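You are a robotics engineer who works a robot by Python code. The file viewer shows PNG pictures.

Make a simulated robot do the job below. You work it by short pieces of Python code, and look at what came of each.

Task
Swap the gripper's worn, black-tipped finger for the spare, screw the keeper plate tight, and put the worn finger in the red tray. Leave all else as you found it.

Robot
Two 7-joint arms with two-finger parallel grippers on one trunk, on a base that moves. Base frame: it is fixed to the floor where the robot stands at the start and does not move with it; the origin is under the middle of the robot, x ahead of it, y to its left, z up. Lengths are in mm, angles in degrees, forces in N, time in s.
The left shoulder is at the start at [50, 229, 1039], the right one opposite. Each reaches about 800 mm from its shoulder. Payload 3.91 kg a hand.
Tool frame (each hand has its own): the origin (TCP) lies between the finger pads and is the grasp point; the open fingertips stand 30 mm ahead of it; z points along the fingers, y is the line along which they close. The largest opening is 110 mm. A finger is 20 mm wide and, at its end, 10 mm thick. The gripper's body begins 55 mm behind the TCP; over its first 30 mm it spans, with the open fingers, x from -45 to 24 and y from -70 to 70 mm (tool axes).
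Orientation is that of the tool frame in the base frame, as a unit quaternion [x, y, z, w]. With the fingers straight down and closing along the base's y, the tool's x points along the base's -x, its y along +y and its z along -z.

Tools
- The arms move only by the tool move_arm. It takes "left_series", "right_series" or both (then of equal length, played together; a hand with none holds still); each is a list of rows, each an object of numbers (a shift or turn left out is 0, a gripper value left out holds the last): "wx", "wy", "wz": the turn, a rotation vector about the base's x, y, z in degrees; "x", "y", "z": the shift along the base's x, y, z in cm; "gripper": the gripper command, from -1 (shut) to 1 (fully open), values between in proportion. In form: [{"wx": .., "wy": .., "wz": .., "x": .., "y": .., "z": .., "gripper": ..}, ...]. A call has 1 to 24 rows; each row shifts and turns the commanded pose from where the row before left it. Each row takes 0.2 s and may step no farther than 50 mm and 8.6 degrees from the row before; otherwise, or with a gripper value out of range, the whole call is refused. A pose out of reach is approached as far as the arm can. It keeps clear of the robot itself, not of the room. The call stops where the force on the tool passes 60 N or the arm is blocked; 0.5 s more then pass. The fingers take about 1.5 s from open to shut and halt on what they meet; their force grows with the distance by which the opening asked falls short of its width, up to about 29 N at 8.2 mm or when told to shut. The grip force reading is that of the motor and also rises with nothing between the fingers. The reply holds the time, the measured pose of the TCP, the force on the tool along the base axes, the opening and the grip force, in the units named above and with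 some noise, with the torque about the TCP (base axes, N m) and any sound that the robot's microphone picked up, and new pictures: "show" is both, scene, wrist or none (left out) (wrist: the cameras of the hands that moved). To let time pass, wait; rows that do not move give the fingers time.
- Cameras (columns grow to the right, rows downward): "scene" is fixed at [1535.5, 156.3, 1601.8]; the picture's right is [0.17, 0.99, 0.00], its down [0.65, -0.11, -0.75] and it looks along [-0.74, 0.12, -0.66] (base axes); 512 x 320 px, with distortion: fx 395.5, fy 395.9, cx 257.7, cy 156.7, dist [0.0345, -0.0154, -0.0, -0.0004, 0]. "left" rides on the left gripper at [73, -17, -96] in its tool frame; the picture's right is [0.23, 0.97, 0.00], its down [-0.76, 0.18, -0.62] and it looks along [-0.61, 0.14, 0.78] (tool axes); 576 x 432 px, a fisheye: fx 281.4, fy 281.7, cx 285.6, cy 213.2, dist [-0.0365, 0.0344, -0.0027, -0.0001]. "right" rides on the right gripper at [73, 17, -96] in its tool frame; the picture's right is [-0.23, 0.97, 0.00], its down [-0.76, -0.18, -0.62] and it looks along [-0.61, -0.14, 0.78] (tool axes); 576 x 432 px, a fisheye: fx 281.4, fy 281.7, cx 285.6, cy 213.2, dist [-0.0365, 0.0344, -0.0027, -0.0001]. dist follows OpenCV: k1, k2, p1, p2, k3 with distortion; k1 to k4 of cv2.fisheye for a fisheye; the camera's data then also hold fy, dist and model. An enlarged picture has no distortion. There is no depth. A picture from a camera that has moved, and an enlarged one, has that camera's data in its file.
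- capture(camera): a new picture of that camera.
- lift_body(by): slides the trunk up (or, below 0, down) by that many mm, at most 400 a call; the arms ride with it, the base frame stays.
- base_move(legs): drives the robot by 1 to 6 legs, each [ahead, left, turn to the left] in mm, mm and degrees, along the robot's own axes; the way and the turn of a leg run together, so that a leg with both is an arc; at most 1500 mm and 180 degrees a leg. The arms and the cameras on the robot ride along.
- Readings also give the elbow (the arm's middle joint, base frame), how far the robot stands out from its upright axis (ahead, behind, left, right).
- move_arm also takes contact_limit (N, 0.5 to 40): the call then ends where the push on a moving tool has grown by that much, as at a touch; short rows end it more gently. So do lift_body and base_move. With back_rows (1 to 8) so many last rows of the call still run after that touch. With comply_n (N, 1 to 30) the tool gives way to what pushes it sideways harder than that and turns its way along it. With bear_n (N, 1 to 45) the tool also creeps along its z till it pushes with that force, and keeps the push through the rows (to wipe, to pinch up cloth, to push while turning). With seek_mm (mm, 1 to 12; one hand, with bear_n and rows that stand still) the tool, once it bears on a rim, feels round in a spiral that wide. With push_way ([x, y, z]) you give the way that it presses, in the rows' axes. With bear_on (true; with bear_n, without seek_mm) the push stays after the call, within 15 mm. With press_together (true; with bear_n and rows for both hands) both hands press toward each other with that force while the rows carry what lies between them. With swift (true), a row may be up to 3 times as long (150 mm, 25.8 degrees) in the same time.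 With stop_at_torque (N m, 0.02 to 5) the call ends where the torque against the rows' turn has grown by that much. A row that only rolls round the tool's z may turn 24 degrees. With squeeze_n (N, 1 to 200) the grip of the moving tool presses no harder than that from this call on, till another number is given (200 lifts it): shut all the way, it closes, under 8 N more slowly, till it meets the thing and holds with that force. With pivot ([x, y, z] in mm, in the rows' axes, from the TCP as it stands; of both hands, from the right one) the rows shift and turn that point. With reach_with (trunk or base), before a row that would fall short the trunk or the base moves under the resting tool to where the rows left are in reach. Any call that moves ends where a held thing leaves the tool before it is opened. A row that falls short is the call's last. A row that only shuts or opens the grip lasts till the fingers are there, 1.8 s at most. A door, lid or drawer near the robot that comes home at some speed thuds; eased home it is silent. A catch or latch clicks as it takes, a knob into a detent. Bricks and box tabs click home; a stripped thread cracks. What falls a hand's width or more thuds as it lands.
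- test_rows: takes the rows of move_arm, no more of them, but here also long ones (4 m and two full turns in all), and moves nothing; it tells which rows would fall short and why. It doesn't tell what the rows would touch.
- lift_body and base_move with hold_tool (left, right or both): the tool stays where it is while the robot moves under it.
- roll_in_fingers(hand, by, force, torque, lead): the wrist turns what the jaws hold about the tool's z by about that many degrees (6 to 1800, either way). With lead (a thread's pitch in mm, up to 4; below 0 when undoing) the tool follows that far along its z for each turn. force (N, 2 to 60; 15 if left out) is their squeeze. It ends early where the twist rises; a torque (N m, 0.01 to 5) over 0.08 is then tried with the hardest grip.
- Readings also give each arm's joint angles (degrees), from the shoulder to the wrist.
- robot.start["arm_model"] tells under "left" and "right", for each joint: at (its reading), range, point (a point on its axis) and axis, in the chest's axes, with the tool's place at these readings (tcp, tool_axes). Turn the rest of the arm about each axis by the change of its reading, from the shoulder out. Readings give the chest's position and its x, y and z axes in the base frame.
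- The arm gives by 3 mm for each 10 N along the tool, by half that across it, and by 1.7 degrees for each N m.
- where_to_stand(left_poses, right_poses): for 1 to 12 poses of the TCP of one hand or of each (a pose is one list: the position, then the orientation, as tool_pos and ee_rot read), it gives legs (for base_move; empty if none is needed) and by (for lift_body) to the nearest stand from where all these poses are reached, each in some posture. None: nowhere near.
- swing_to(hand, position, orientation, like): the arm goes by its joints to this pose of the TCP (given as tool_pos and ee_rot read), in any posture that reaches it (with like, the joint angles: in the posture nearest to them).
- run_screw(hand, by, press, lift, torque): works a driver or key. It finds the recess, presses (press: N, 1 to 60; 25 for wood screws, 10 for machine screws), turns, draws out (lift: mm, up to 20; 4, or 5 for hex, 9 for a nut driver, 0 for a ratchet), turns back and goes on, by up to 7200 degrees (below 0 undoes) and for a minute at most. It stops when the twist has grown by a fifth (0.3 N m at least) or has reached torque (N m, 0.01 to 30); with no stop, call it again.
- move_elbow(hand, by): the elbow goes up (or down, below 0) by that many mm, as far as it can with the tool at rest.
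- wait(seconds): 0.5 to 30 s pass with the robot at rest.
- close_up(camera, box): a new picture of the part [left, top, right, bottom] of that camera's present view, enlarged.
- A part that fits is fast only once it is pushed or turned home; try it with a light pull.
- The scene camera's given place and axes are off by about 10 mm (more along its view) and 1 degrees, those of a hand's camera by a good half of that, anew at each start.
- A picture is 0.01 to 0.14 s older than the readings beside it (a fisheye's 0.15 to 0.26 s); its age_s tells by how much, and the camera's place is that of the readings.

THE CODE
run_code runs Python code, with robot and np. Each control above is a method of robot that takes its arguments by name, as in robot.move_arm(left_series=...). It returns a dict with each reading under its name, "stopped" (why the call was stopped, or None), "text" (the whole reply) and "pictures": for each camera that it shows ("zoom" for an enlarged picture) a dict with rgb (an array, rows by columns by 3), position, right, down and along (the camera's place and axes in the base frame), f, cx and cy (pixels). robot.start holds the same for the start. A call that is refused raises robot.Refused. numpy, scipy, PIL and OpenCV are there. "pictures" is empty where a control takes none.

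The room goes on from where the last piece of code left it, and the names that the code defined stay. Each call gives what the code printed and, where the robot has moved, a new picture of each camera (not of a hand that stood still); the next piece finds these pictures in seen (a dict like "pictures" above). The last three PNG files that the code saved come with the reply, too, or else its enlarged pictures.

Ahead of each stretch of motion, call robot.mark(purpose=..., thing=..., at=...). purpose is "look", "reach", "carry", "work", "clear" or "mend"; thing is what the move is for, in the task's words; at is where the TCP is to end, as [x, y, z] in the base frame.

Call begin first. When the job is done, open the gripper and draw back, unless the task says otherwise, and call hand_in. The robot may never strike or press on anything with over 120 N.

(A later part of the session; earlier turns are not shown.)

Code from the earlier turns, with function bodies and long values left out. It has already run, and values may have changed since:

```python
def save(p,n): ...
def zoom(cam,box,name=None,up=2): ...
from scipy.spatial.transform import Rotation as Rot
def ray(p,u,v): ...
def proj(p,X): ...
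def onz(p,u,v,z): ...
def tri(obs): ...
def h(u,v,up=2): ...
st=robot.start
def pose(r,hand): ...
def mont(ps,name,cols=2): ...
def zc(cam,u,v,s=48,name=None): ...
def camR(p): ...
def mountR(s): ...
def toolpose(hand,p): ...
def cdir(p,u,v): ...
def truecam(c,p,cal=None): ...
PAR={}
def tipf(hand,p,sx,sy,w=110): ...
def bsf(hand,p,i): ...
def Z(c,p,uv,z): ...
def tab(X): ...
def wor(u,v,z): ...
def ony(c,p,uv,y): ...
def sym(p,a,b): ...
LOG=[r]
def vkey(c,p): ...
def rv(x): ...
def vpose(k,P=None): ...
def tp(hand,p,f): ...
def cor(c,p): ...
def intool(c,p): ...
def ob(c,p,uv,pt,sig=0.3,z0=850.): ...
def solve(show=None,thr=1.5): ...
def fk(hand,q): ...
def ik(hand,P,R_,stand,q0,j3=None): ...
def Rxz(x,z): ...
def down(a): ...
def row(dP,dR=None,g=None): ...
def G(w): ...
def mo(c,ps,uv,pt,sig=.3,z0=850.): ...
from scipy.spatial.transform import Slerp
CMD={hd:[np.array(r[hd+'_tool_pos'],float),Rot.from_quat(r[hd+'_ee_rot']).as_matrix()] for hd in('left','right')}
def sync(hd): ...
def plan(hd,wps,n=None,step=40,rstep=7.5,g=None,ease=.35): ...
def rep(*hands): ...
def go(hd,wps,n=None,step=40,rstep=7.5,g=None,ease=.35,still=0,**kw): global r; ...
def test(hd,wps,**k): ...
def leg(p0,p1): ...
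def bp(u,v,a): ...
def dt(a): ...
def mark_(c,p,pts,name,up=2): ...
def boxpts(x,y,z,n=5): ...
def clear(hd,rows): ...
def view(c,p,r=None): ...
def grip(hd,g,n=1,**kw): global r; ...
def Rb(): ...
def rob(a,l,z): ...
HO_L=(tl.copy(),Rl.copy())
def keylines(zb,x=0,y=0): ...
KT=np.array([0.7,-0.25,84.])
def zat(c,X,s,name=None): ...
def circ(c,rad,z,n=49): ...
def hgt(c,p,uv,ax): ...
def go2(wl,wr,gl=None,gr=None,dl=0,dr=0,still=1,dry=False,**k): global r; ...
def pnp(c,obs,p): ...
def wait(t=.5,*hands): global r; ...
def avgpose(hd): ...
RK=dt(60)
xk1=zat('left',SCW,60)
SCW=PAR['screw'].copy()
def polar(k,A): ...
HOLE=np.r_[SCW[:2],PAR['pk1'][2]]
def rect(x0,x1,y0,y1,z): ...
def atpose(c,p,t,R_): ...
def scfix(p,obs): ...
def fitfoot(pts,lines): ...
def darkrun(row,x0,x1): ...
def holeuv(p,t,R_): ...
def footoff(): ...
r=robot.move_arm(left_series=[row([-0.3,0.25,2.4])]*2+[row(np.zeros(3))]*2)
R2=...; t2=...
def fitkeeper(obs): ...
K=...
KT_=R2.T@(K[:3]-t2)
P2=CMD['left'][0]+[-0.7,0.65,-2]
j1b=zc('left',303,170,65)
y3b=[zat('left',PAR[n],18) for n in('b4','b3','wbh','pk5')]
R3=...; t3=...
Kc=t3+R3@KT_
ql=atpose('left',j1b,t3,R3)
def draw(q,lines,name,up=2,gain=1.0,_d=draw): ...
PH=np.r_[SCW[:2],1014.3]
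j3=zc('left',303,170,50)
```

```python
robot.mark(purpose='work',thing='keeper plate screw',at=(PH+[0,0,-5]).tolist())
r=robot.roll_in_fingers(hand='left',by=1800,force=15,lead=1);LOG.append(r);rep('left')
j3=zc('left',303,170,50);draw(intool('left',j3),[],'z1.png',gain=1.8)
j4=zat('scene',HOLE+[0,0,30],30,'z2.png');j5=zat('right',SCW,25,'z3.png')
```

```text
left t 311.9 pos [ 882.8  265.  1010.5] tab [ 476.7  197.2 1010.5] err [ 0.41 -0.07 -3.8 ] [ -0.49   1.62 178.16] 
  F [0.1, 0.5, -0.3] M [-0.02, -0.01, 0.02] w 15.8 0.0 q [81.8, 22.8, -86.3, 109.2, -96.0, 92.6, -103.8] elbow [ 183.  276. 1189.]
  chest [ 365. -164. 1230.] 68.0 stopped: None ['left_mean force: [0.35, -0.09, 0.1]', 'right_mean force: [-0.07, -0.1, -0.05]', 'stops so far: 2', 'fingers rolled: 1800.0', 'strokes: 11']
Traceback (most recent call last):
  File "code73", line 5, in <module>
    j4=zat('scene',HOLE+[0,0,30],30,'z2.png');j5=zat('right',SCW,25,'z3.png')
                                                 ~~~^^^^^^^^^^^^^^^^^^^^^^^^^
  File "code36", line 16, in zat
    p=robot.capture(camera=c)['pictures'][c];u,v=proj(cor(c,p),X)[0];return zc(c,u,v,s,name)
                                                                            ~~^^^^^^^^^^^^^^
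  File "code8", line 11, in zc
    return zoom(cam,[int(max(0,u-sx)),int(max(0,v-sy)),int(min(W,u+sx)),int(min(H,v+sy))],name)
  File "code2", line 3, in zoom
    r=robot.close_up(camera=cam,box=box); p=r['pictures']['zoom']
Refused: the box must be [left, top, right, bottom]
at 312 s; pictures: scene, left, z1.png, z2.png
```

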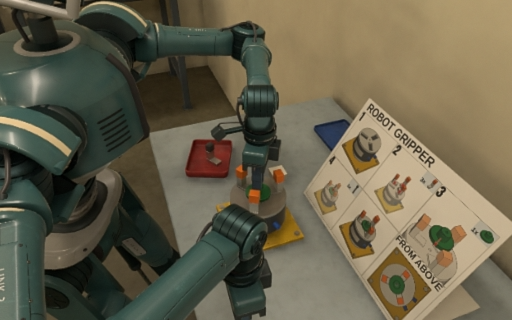

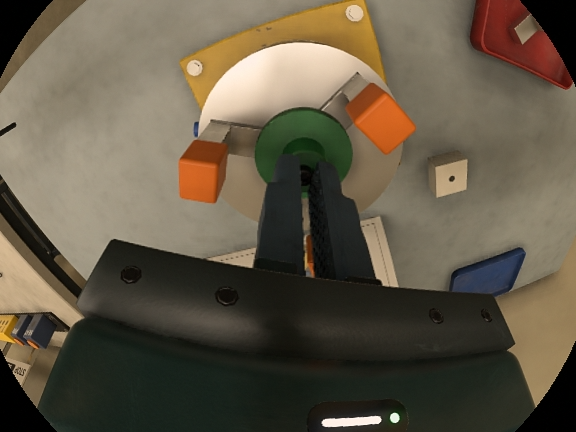

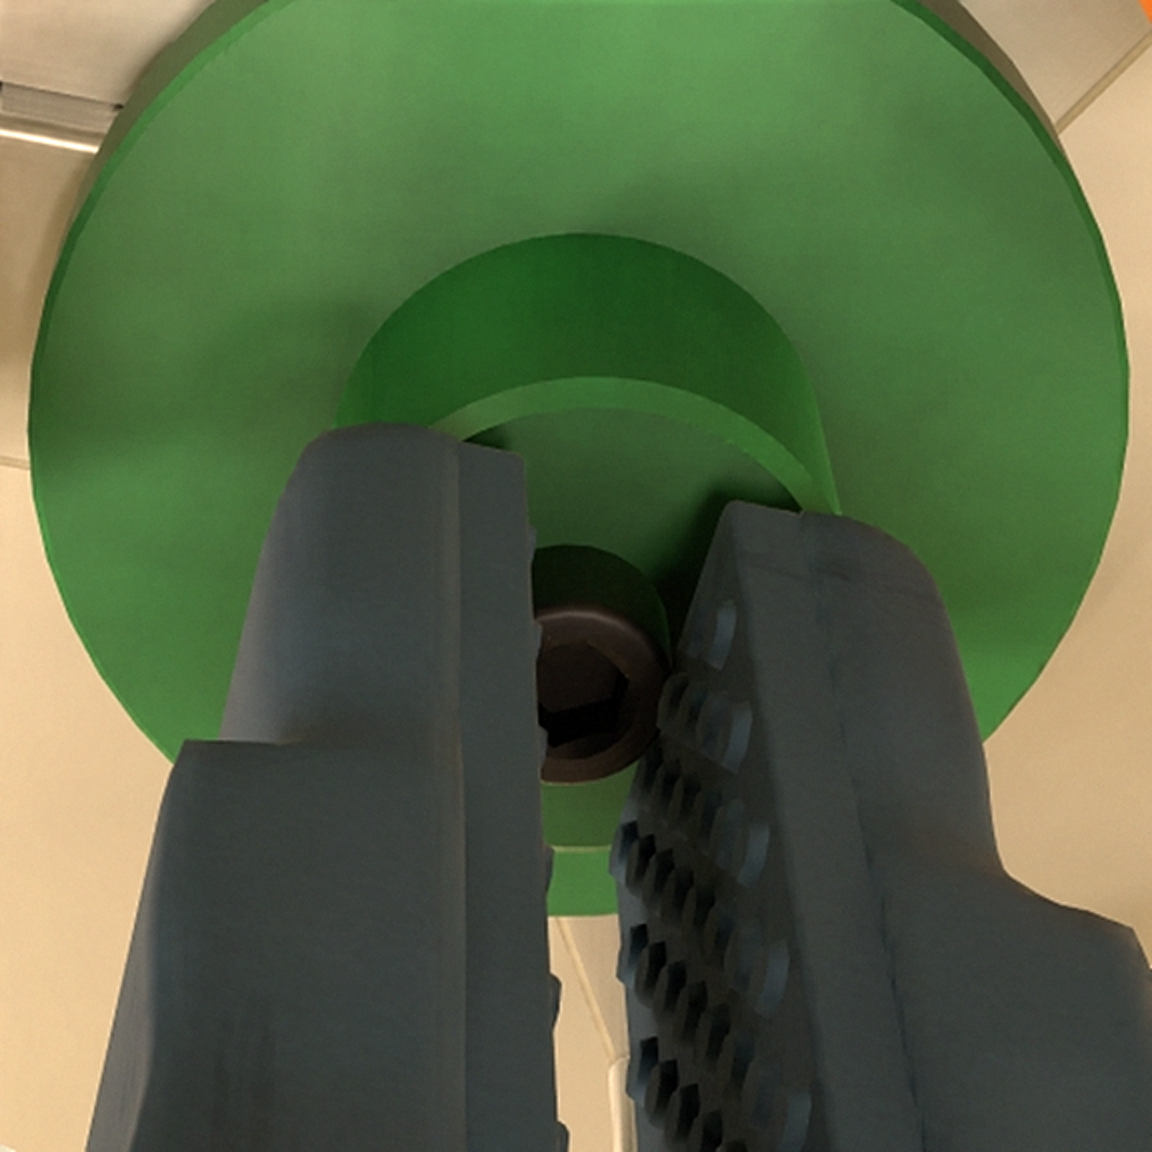

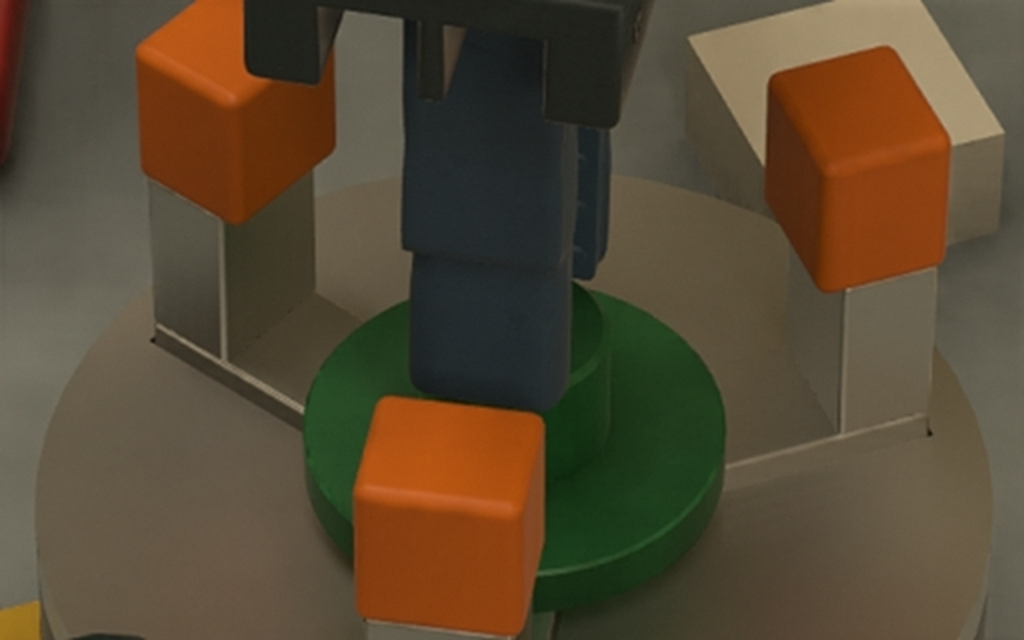

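```python
wait(.5,'left')
j3=zc('left',303,170,45);draw(intool('left',j3),[],'z1.png',gain=2)
y4=[zat('left',PAR[n],18) for n in('b1','b2','wbh','pk1')];mont(y4,'z2.png')
```

```text
left t 312.4 pos [ 882.8  264.9 1010.5] tab [ 476.7  197.1 1010.5] err [ 0.41 -0.17 -3.8 ] [ -0.49   1.62 178.16] 
  F [0.9, 0.6, -0.4] M [0.0, 0.0, -0.02] w 15.8 0.1 q [81.8, 22.8, -86.3, 109.2, -96.0, 92.6, -103.8] elbow [ 183.  276. 1189.]
  chest [ 365. -164. 1230.] 68.0 stopped: None ['left_mean force: [-0.18, -0.12, 0.23]', 'right_mean force: [-0.16, -0.05, -0.46]', 'stops so far: 2']
at 312 s; pictures: scene, z1.png, z2.png
```

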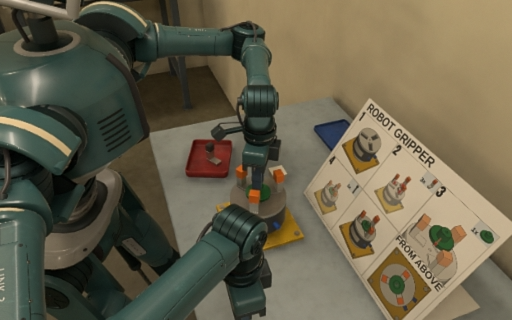

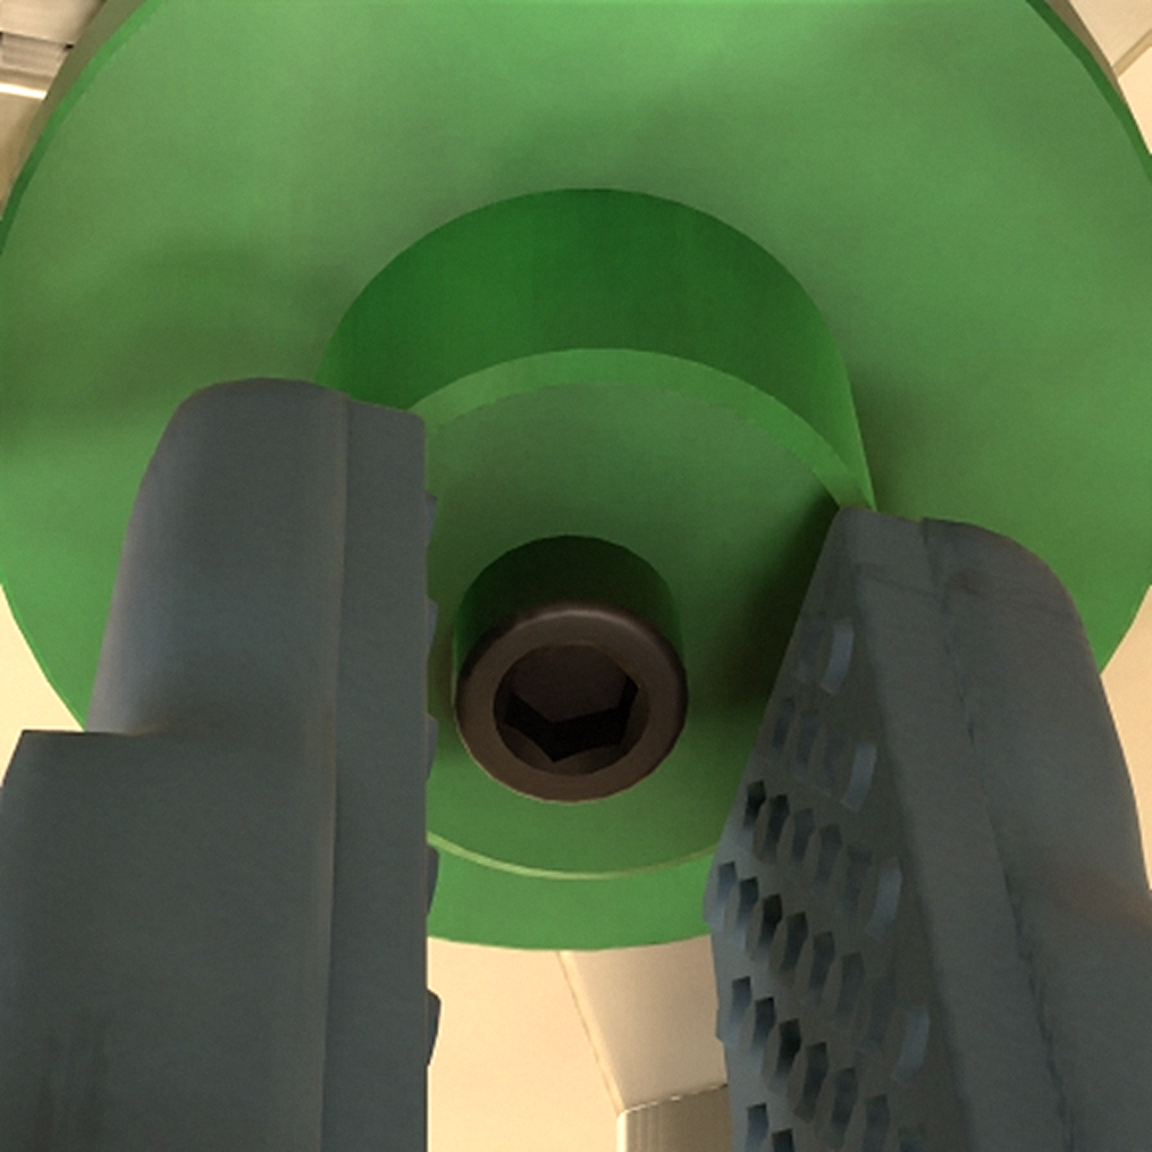

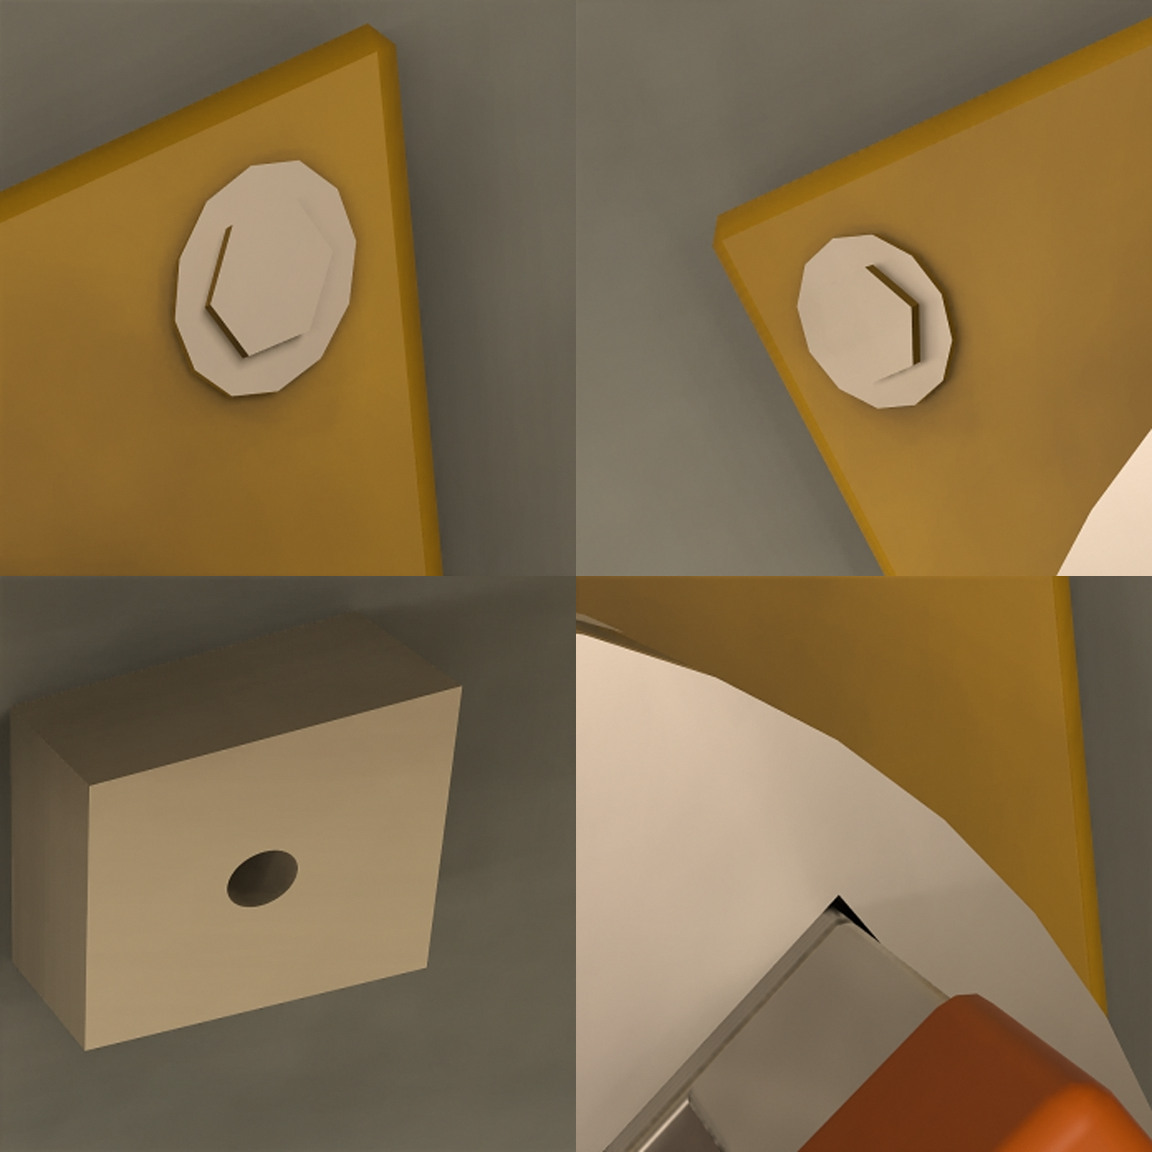

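```python
t4,R4=pnp('left',[(y4[0],(265.5,278),PAR['b1']),(y4[1],(874.5-576,321.5),PAR['b2']),(y4[2],(262.5,878.5-576),PAR['wbh']),(y4[3],(838-576,894-576),PAR['pk1'])],j3)
q=atpose('left',j3,t4,R4);o,d=ray(q,*h(572,708));s=((SCW[:2]-o[:2])@d[:2])/(d[:2]@d[:2]);print(t4,o+s*d-SCW)
a=onz(q,*h(597,383),977.9);b=onz(q,*h(578,873),977.9);print((a+b)/2-SCW)
```

```text
pnp d [-0.08  0.05  0.08 -1.28 -0.43  0.1 ] res 0.1389793598901079
[ 882.11  265.01 1011.31] [-0.03  0.    0.07]
[-0.82  0.29 -5.99]
at 312 s; pictures: none, as the robot has not moved
```

```python
v6=zc('right',290,160,50);draw(intool('right',v6),keylines(-7.6,.7,-.25),'z3.png',gain=1.6)
CMD['left']=[t4,R4];CMD['right']=avgpose('right')
tl,Rl=HO_L;WL=tl+Rl@[20,0,-45]
RS=dt(262);PS=SCW+[0,0,10]-RS@KT
robot.mark(purpose='carry',thing='hex key',at=PS.tolist())
wl=[(t4+[0,0,35],dt(250)),(wor(400,205,1065),dt(320)),(wor(290,222,1070),Slerp([0,1],Rot.from_matrix([dt(345),Rl]))(.45).as_matrix()),(WL,Rl)]
wr=[(wor(640,120,1110),RS),(wor(520,182,1128),RS),(PS+[0,0,28],RS),(PS,RS)]
go2(wl,wr,gl=G(16),dr=18,still=3,rstep=8.4,ease=.2)
w1=zat('right',SCW,25,'z1.png');w2c=zat('left',SCW+[0,0,5],20,'z2.png')
```

```text
33 every row is in reach
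left t 319.5 pos [ 600.7  252.8 1061. ] tab [ 197.4  238.6 1061. ] err [-1.65  1.21  0.04] [-0.18  0.11  0.12] 
  F [-0.2, 0.6, 0.1] M [0.05, 0.0, 0.0] w 15.8 0.0 q [65.1, 99.6, -74.6, 122.6, -47.4, 63.6, 13.1] elbow [-128.   58. 1247.]
right t 319.5 pos [ 882.7  267.1 1078.1] tab [ 477.   199.3 1078.1] err [0.6  1.34 0.21] [-0.08 -0.08  0.1 ] 
  F [-0.7, -0.1, -0.6] M [0.0, -0.02, 0.02] w 4.3 28.9 q [91.0, 10.5, -83.9, 100.1, -88.0, 96.1, -104.4] elbow [ 742.   68. 1237.]
  chest [ 365. -164. 1230.] 68.0 stopped: None ['left_mean force: [0.1, 0.21, -0.13]', 'right_mean force: [0.07, 0.07, -0.66]', "left joints allow a turn about the tool's z of: [180.0, -160.0]", "right joints allow a turn about the tool's z of: [280.0, -60.0]", 'stops so far: 2']
at 320 s; pictures: scene, right, left, z3.png, z1.png, z2.png
```

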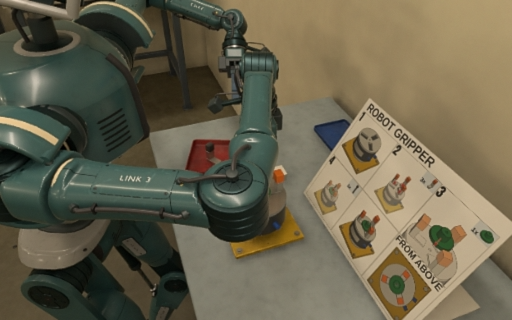

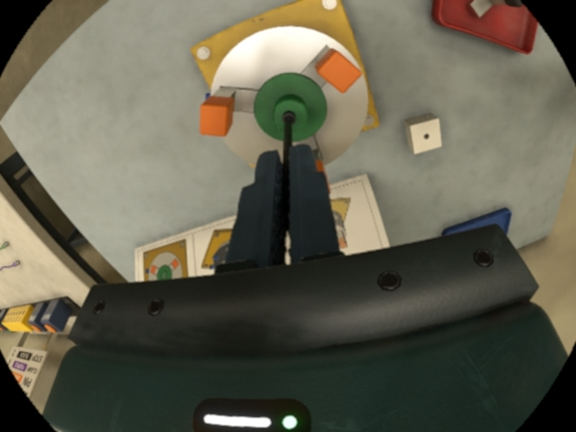

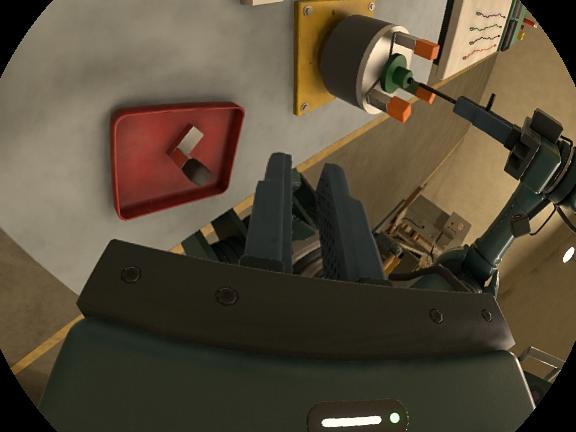

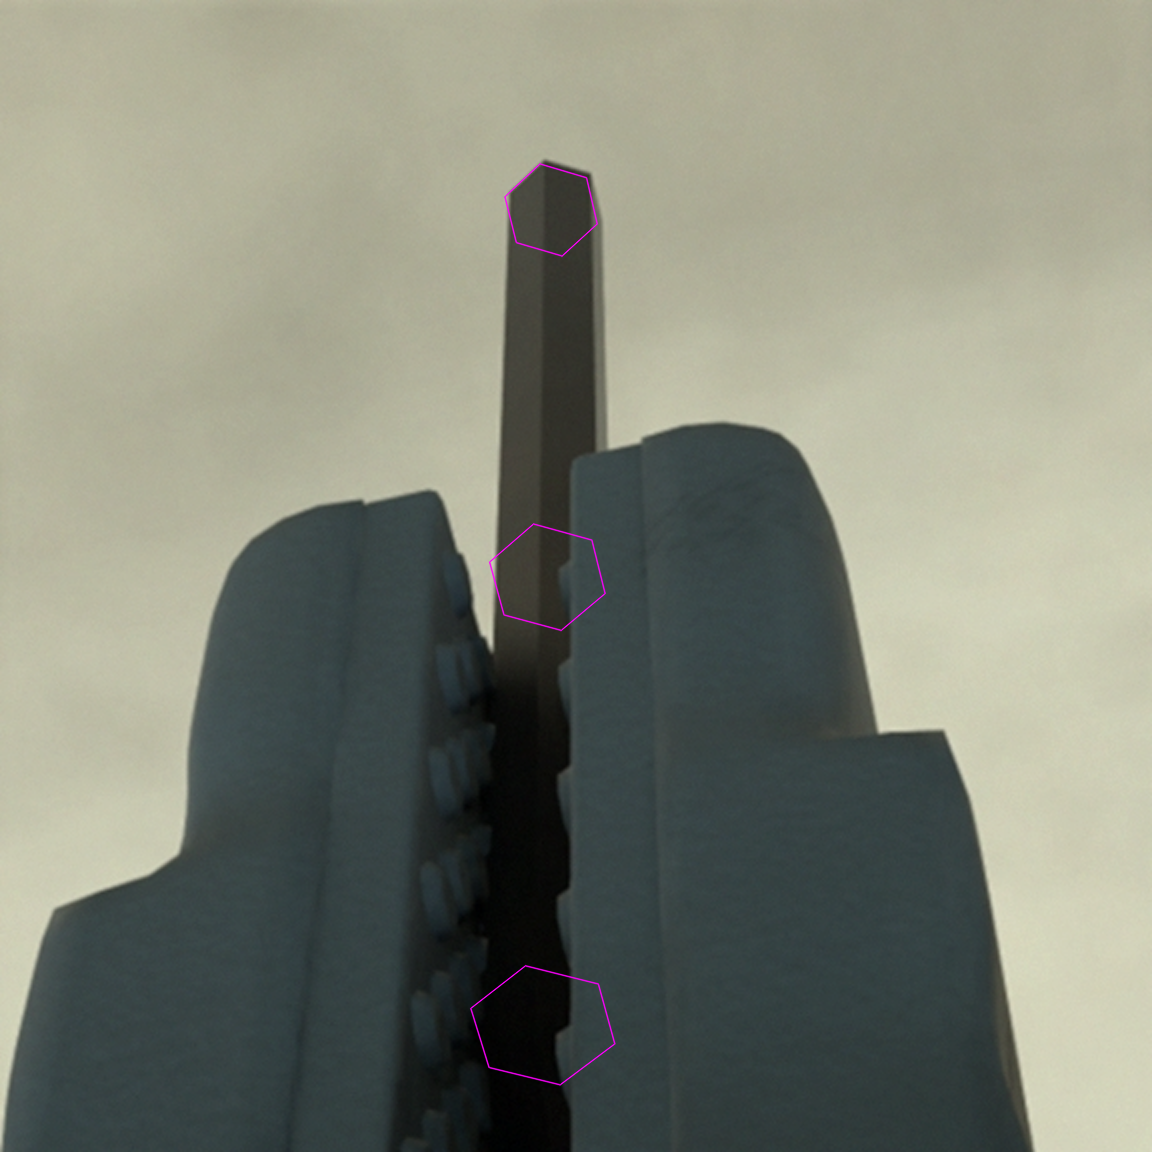

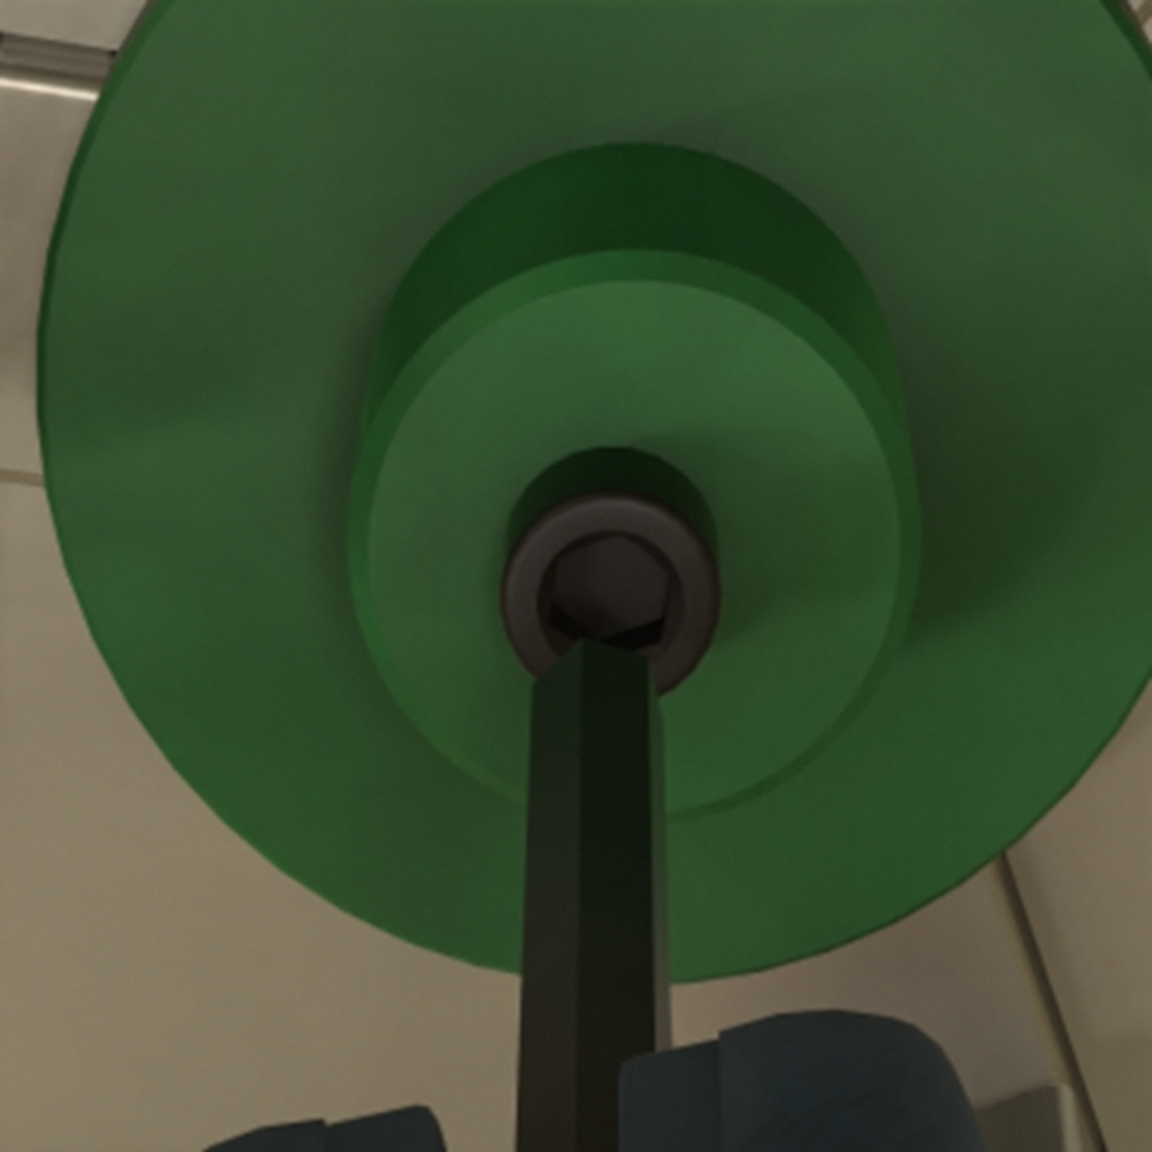

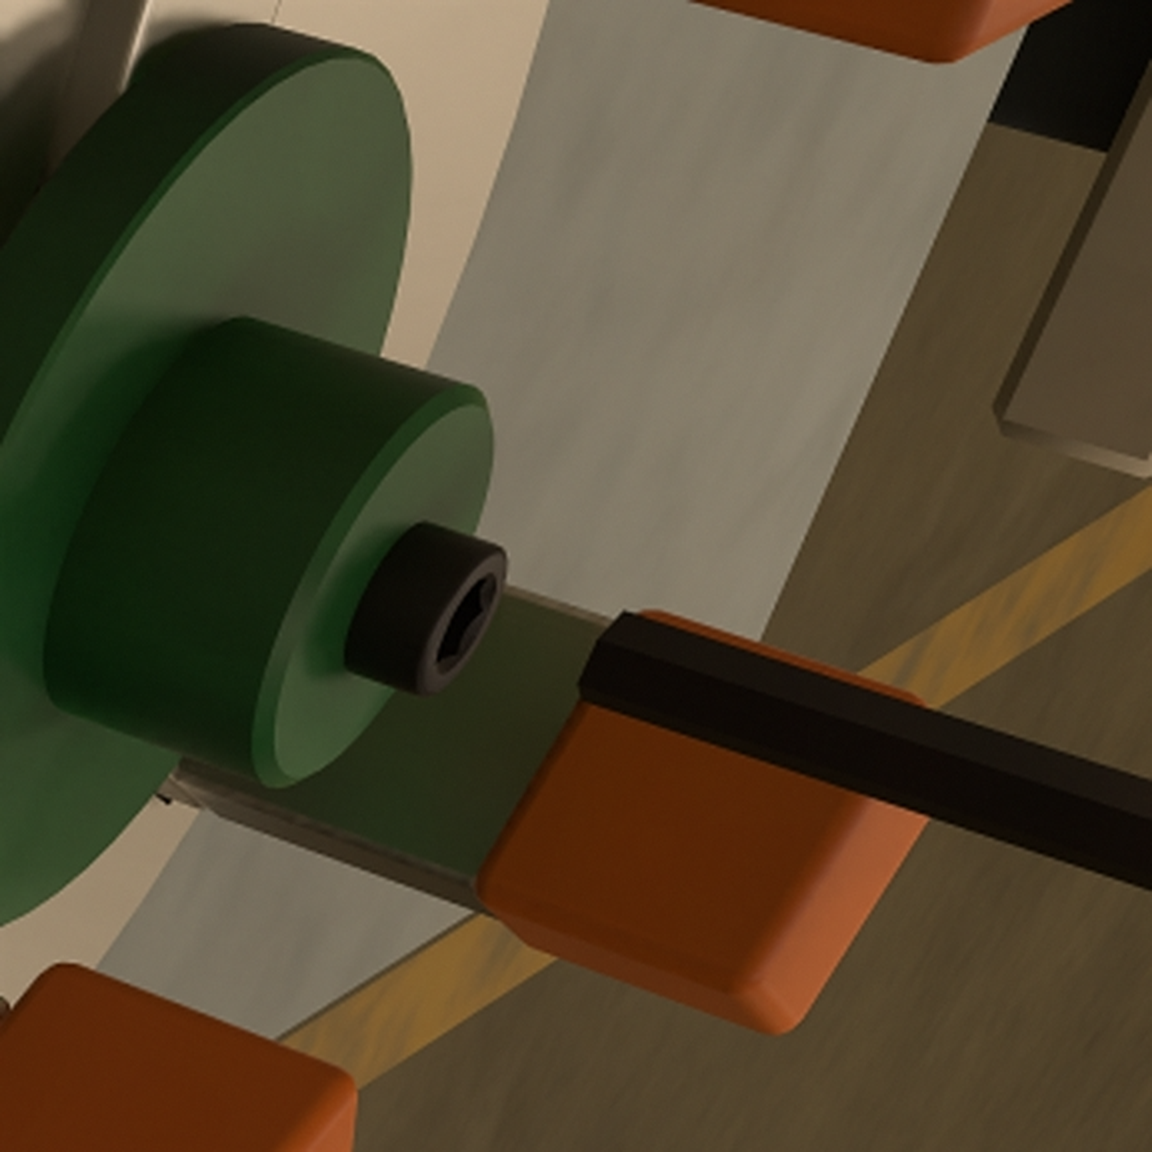

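```python
a,e1=tri([(cor('right',w1),*h(611,597)),(cor('left',w2c),*h(466,619))])
b,e2=tri([(cor('right',w1),*h(598,704)),(cor('left',w2c),*h(609,660))])
print(a,e1,b-a,e2)
def hexang(q,cuv,uvs,z):
    c=onz(q,*cuv,z);return [round(float(np.degrees(np.arctan2(*(onz(q,*uv,z)-c)[[1,0]]))%60),1) for uv in uvs]
print('hex now',hexang(atpose('left',j3,t4,R4),h(572,708),[h(555,763),h(622,742),h(639,688),h(504,726)],983.7))
d=b-a
robot.mark(purpose='work',thing='keeper plate screw',at=(PS+[0,0,-13]).tolist())
go('right',[(PS+[-d[0]*.8,-d[1]*.8,-(d[2]-4.5)],RS)],n=1,still=1)
r=robot.run_screw(hand='right',by=720,press=10,lift=5); LOG.append(r); rep('right')
w1=zat('right',SCW,30,'z1.png');w2d=zat('left',SCW+[0,0,5],20,'z2.png')
```

```text
[880.97 264.63 983.92] [0.11, 0.11] [ 0.59  0.49 10.38] [0.33, 0.33]
hex now [8.9, 15.0, 11.7, 9.6]
right t 320.1 pos [ 882.3  265.9 1074.5] tab [ 476.4  198.2 1074.5] err [0.67 0.54 2.49] [-0.08 -0.08  0.02] 
  F [-0.7, -0.3, 0.6] M [0.0, -0.03, -0.01] w 4.3 29.3 q [90.6, 10.5, -84.3, 100.3, -88.5, 95.7, -104.2] elbow [ 743.   69. 1232.]
  chest [ 365. -164. 1230.] 68.0 stopped: None ["right joints allow a turn about the tool's z of: [320.0, -60.0]", 'stops so far: 2']
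right t 333.6 pos [ 882.3  264.9 1065.4] tab [ 476.2  197.2 1065.4] err [ 0.67 -0.46 -6.61] [  0.85   0.19 -66.55] 
  F [0.1, 0.1, -0.6] M [0.01, 0.01, 0.04] w 4.3 28.6 q [89.8, 10.8, -85.1, 101.4, -90.1, 95.0, -37.1] elbow [ 749.   64. 1228.]
  chest [ 365. -165. 1229.] 68.0 stopped: the grip bears no more twist ['stops so far: 2', 'turned: 43.0']
at 334 s; pictures: scene, right, z1.png, z2.png
```

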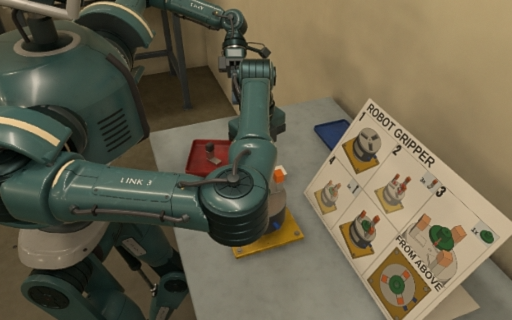

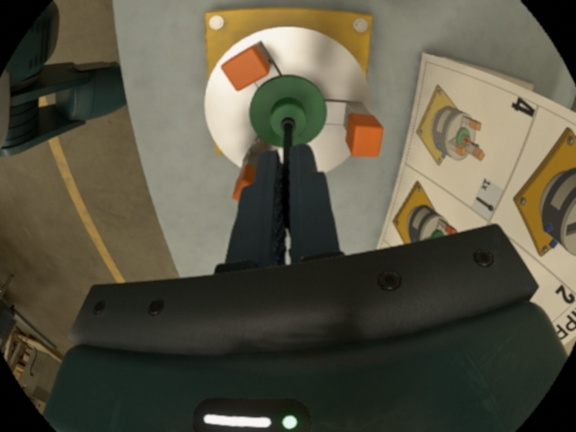

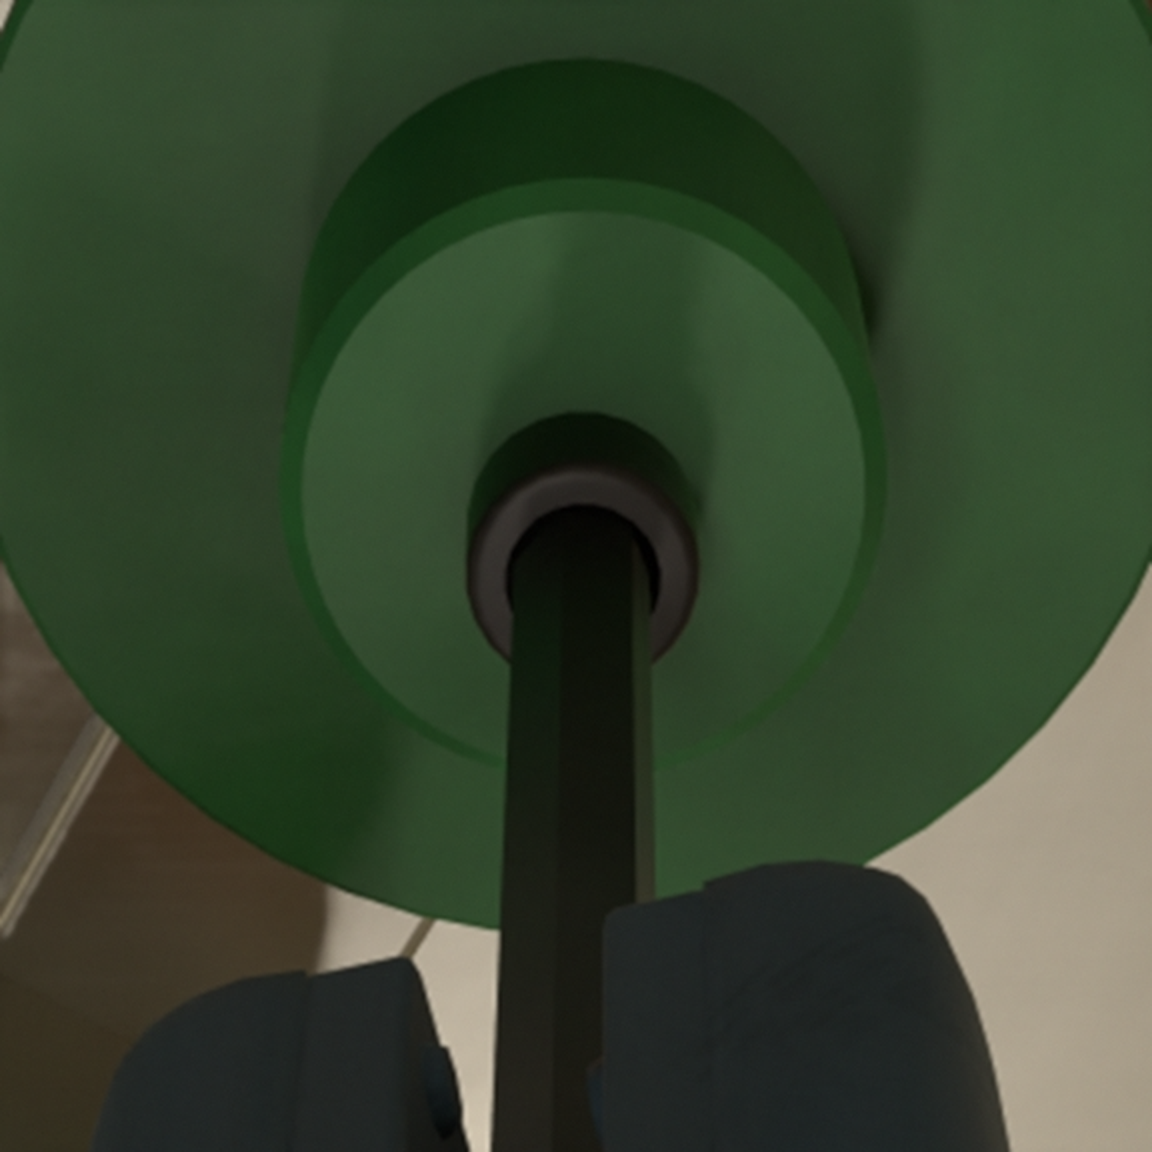

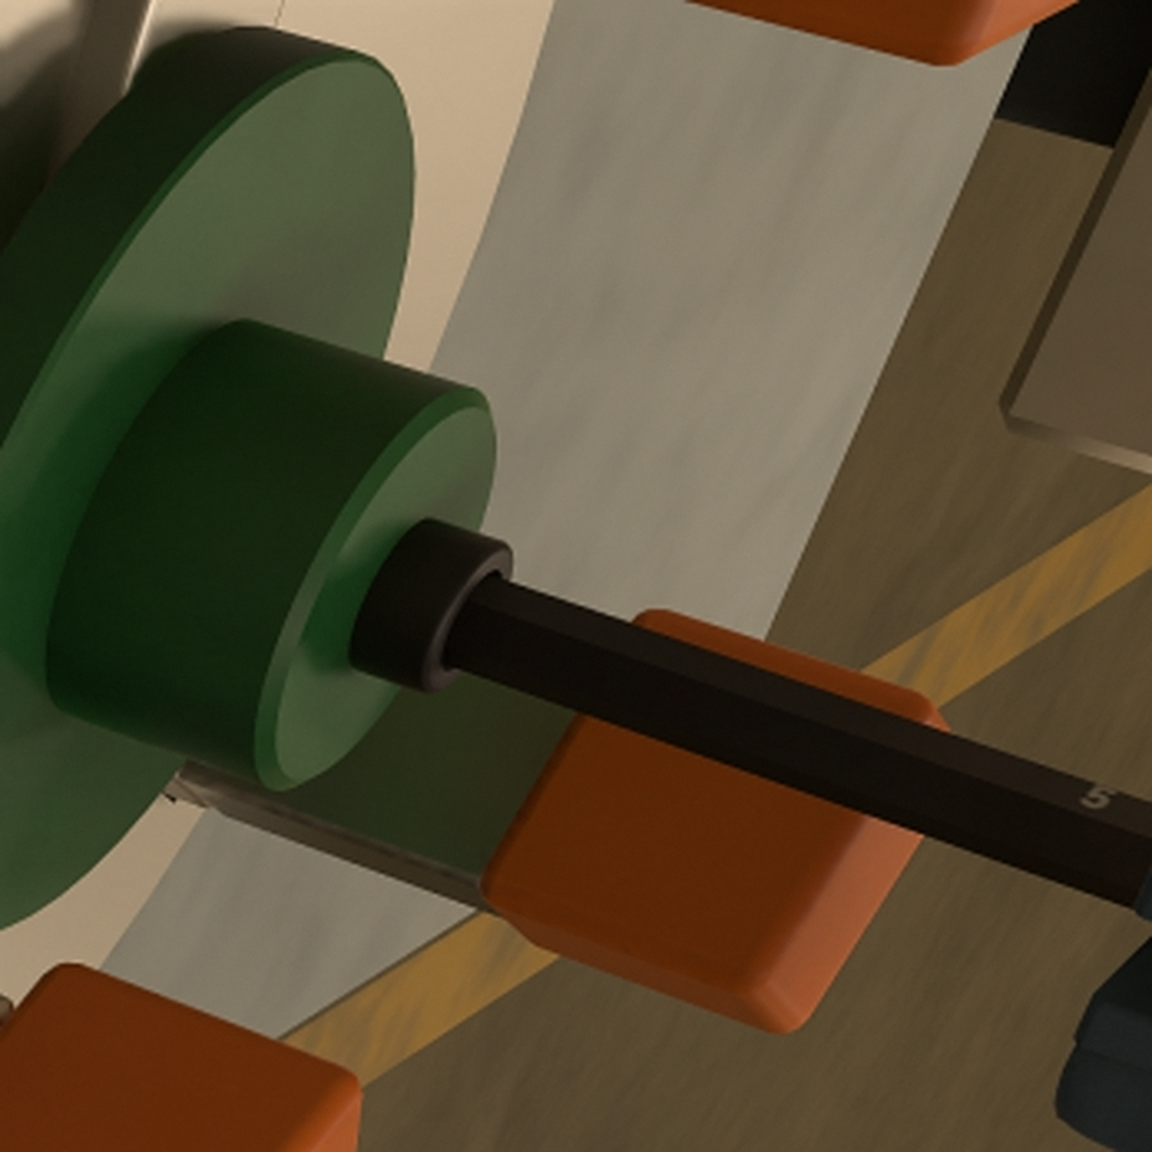

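```python
CMD['right']=avgpose('right');R_=CMD['right'][1];ax=R_[:,2]
def yaw(hd): x=pose(r,hd)[1].apply([1,0,0]);return np.degrees(np.arctan2(x[1],x[0]))%360
tot=0;print(yaw('right'))
for i in range(7):
    dR=rv(ax*3);R_=CMD['right'][1];dP=(R_-dR@R_)@KT+(ax*2 if i==0 else 0)
    r=robot.move_arm(right_series=[row(dP,dR),row(np.zeros(3))]);LOG.append(r);tot+=3
    CMD['right']=[CMD['right'][0]+dP,dR@R_]
    print(tot,round(yaw('right'),1),r['right_tool_pos'],r['right_ft_force'],r['right_moment'],r['right_gripper_width'],r['right_grasp_force'],r['stopped'],[l for l in r['text'].split('\n') if 'sound' in l or 'heard' in l])
    if r['stopped'] or r['right_gripper_width']>5.6 or abs(r['right_moment'][2])>.8: break
w1=zat('right',SCW,45,'z1.png')
```

```text
206.346882096062
3 203.5 [882.1, 265.0, 1065.4] [-0.2, 0.9, 4.9] [-0.06, -0.08, 0.21] 4.3 29.0 None []
6 201.0 [882.0, 265.4, 1065.3] [0.2, -0.1, 3.8] [-0.15, -0.07, 0.25] 4.4 28.9 None []
9 197.7 [882.1, 265.0, 1065.3] [0.1, 0.9, 5.1] [-0.07, -0.08, 0.24] 4.4 29.0 None []
12 195.2 [881.6, 264.7, 1064.2] [-0.1, -0.7, 5.3] [-0.14, -0.08, 0.28] 4.6 29.4 None []
15 191.9 [881.9, 264.3, 1064.2] [-0.9, 0.5, 3.9] [-0.15, -0.12, 0.32] 4.6 29.4 None []
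18 189.1 [881.8, 264.6, 1064.2] [-0.5, -1.1, 5.8] [-0.18, -0.12, 0.28] 4.7 28.8 None []
21 186.1 [881.8, 264.2, 1064.2] [-0.2, 1.0, 4.0] [-0.18, -0.19, 0.33] 4.7 28.8 None []
at 338 s; pictures: scene, right, z1.png
```

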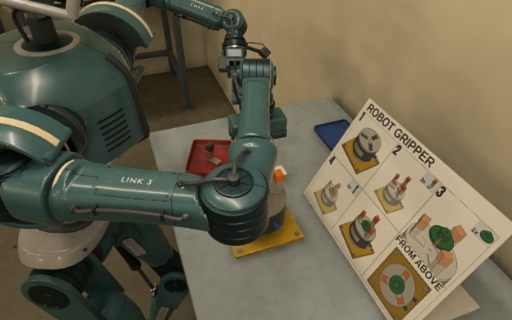

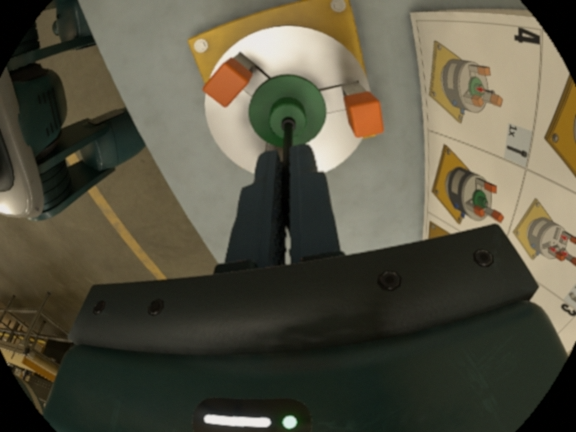

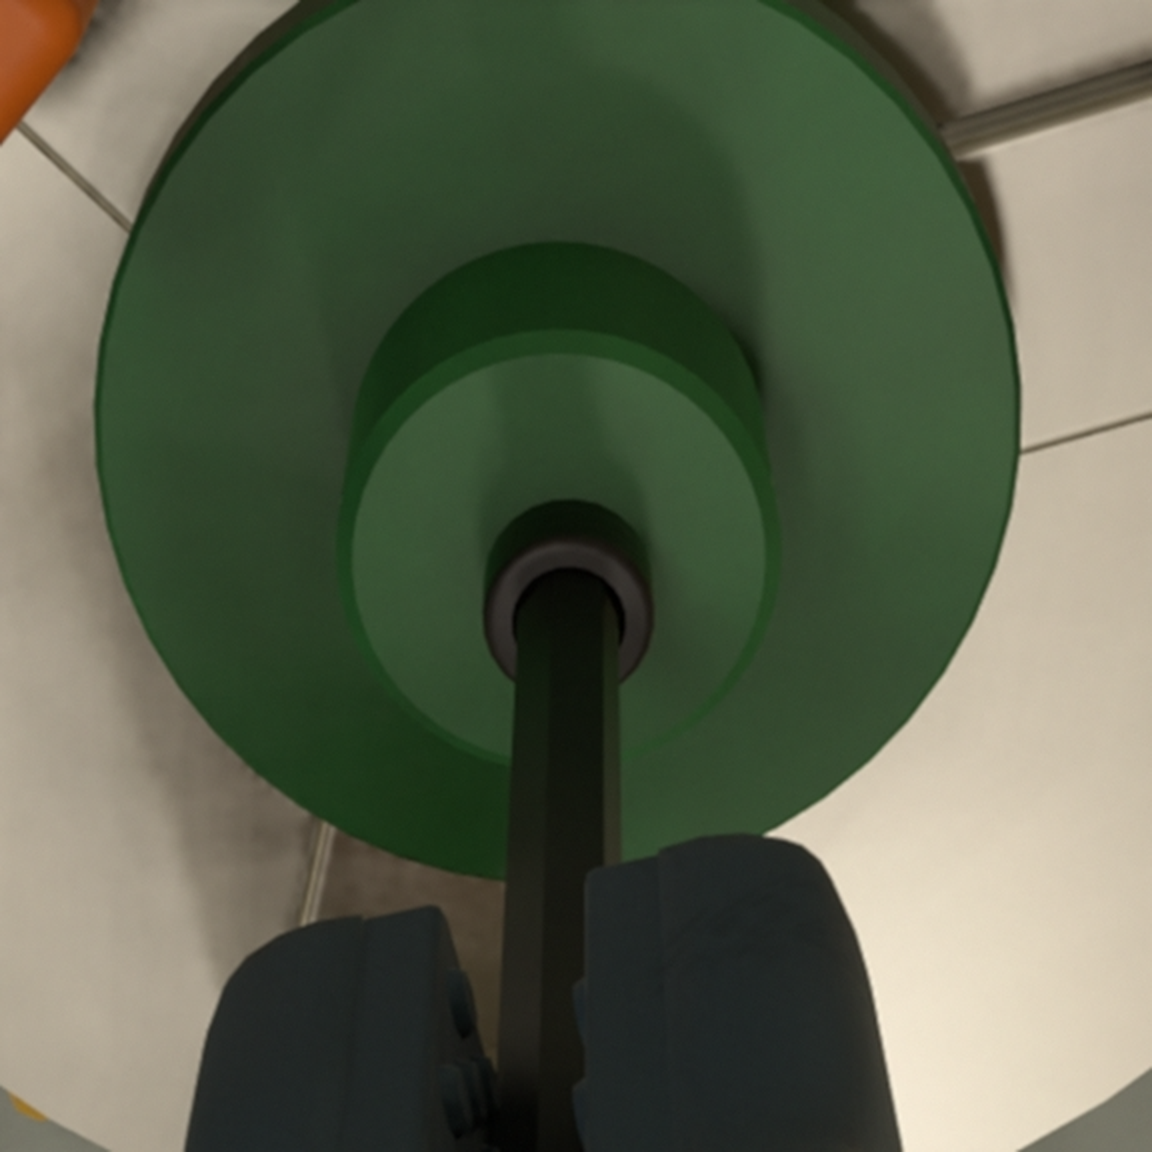

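```python
for i in range(12):
    dR=rv(ax*4);R_=CMD['right'][1];dP=(R_-dR@R_)@KT+(ax*.7 if i==0 else 0)
    r=robot.move_arm(right_series=[row(dP,dR),row(np.zeros(3))]);LOG.append(r);tot+=4
    CMD['right']=[CMD['right'][0]+dP,dR@R_]
    print(tot,round(yaw('right'),1),r['right_tool_pos'],r['right_ft_force'],r['right_moment'],r['right_gripper_width'],r['right_grasp_force'],r['stopped'],[l for l in r['text'].split('\n') if l.split(':')[0] not in st and 'joints' not in l and 'so far' not in l])
    if r['stopped'] or r['right_gripper_width']>5.9 or abs(r['right_moment'][2])>.58 or abs(r['right_moment'][2])<.2: break
w1=zat('right',SCW,45,'z1.png')
```

```text
25 181.9 [882.0, 265.1, 1064.4] [0.2, 0.3, 7.2] [-0.21, -0.15, 0.27] 4.8 29.1 None []
29 178.2 [882.1, 265.0, 1064.4] [0.9, 0.8, 7.3] [-0.31, -0.2, 0.32] 5.1 29.1 None []
33 173.8 [881.8, 265.3, 1064.4] [-0.5, -0.6, 6.7] [-0.34, -0.09, 0.32] 5.8 29.3 None []
37 170.0 [881.7, 265.4, 1064.4] [0.0, -1.1, 6.8] [-0.32, -0.08, 0.33] 6.5 28.6 None []
at 340 s; pictures: scene, right, z1.png
```

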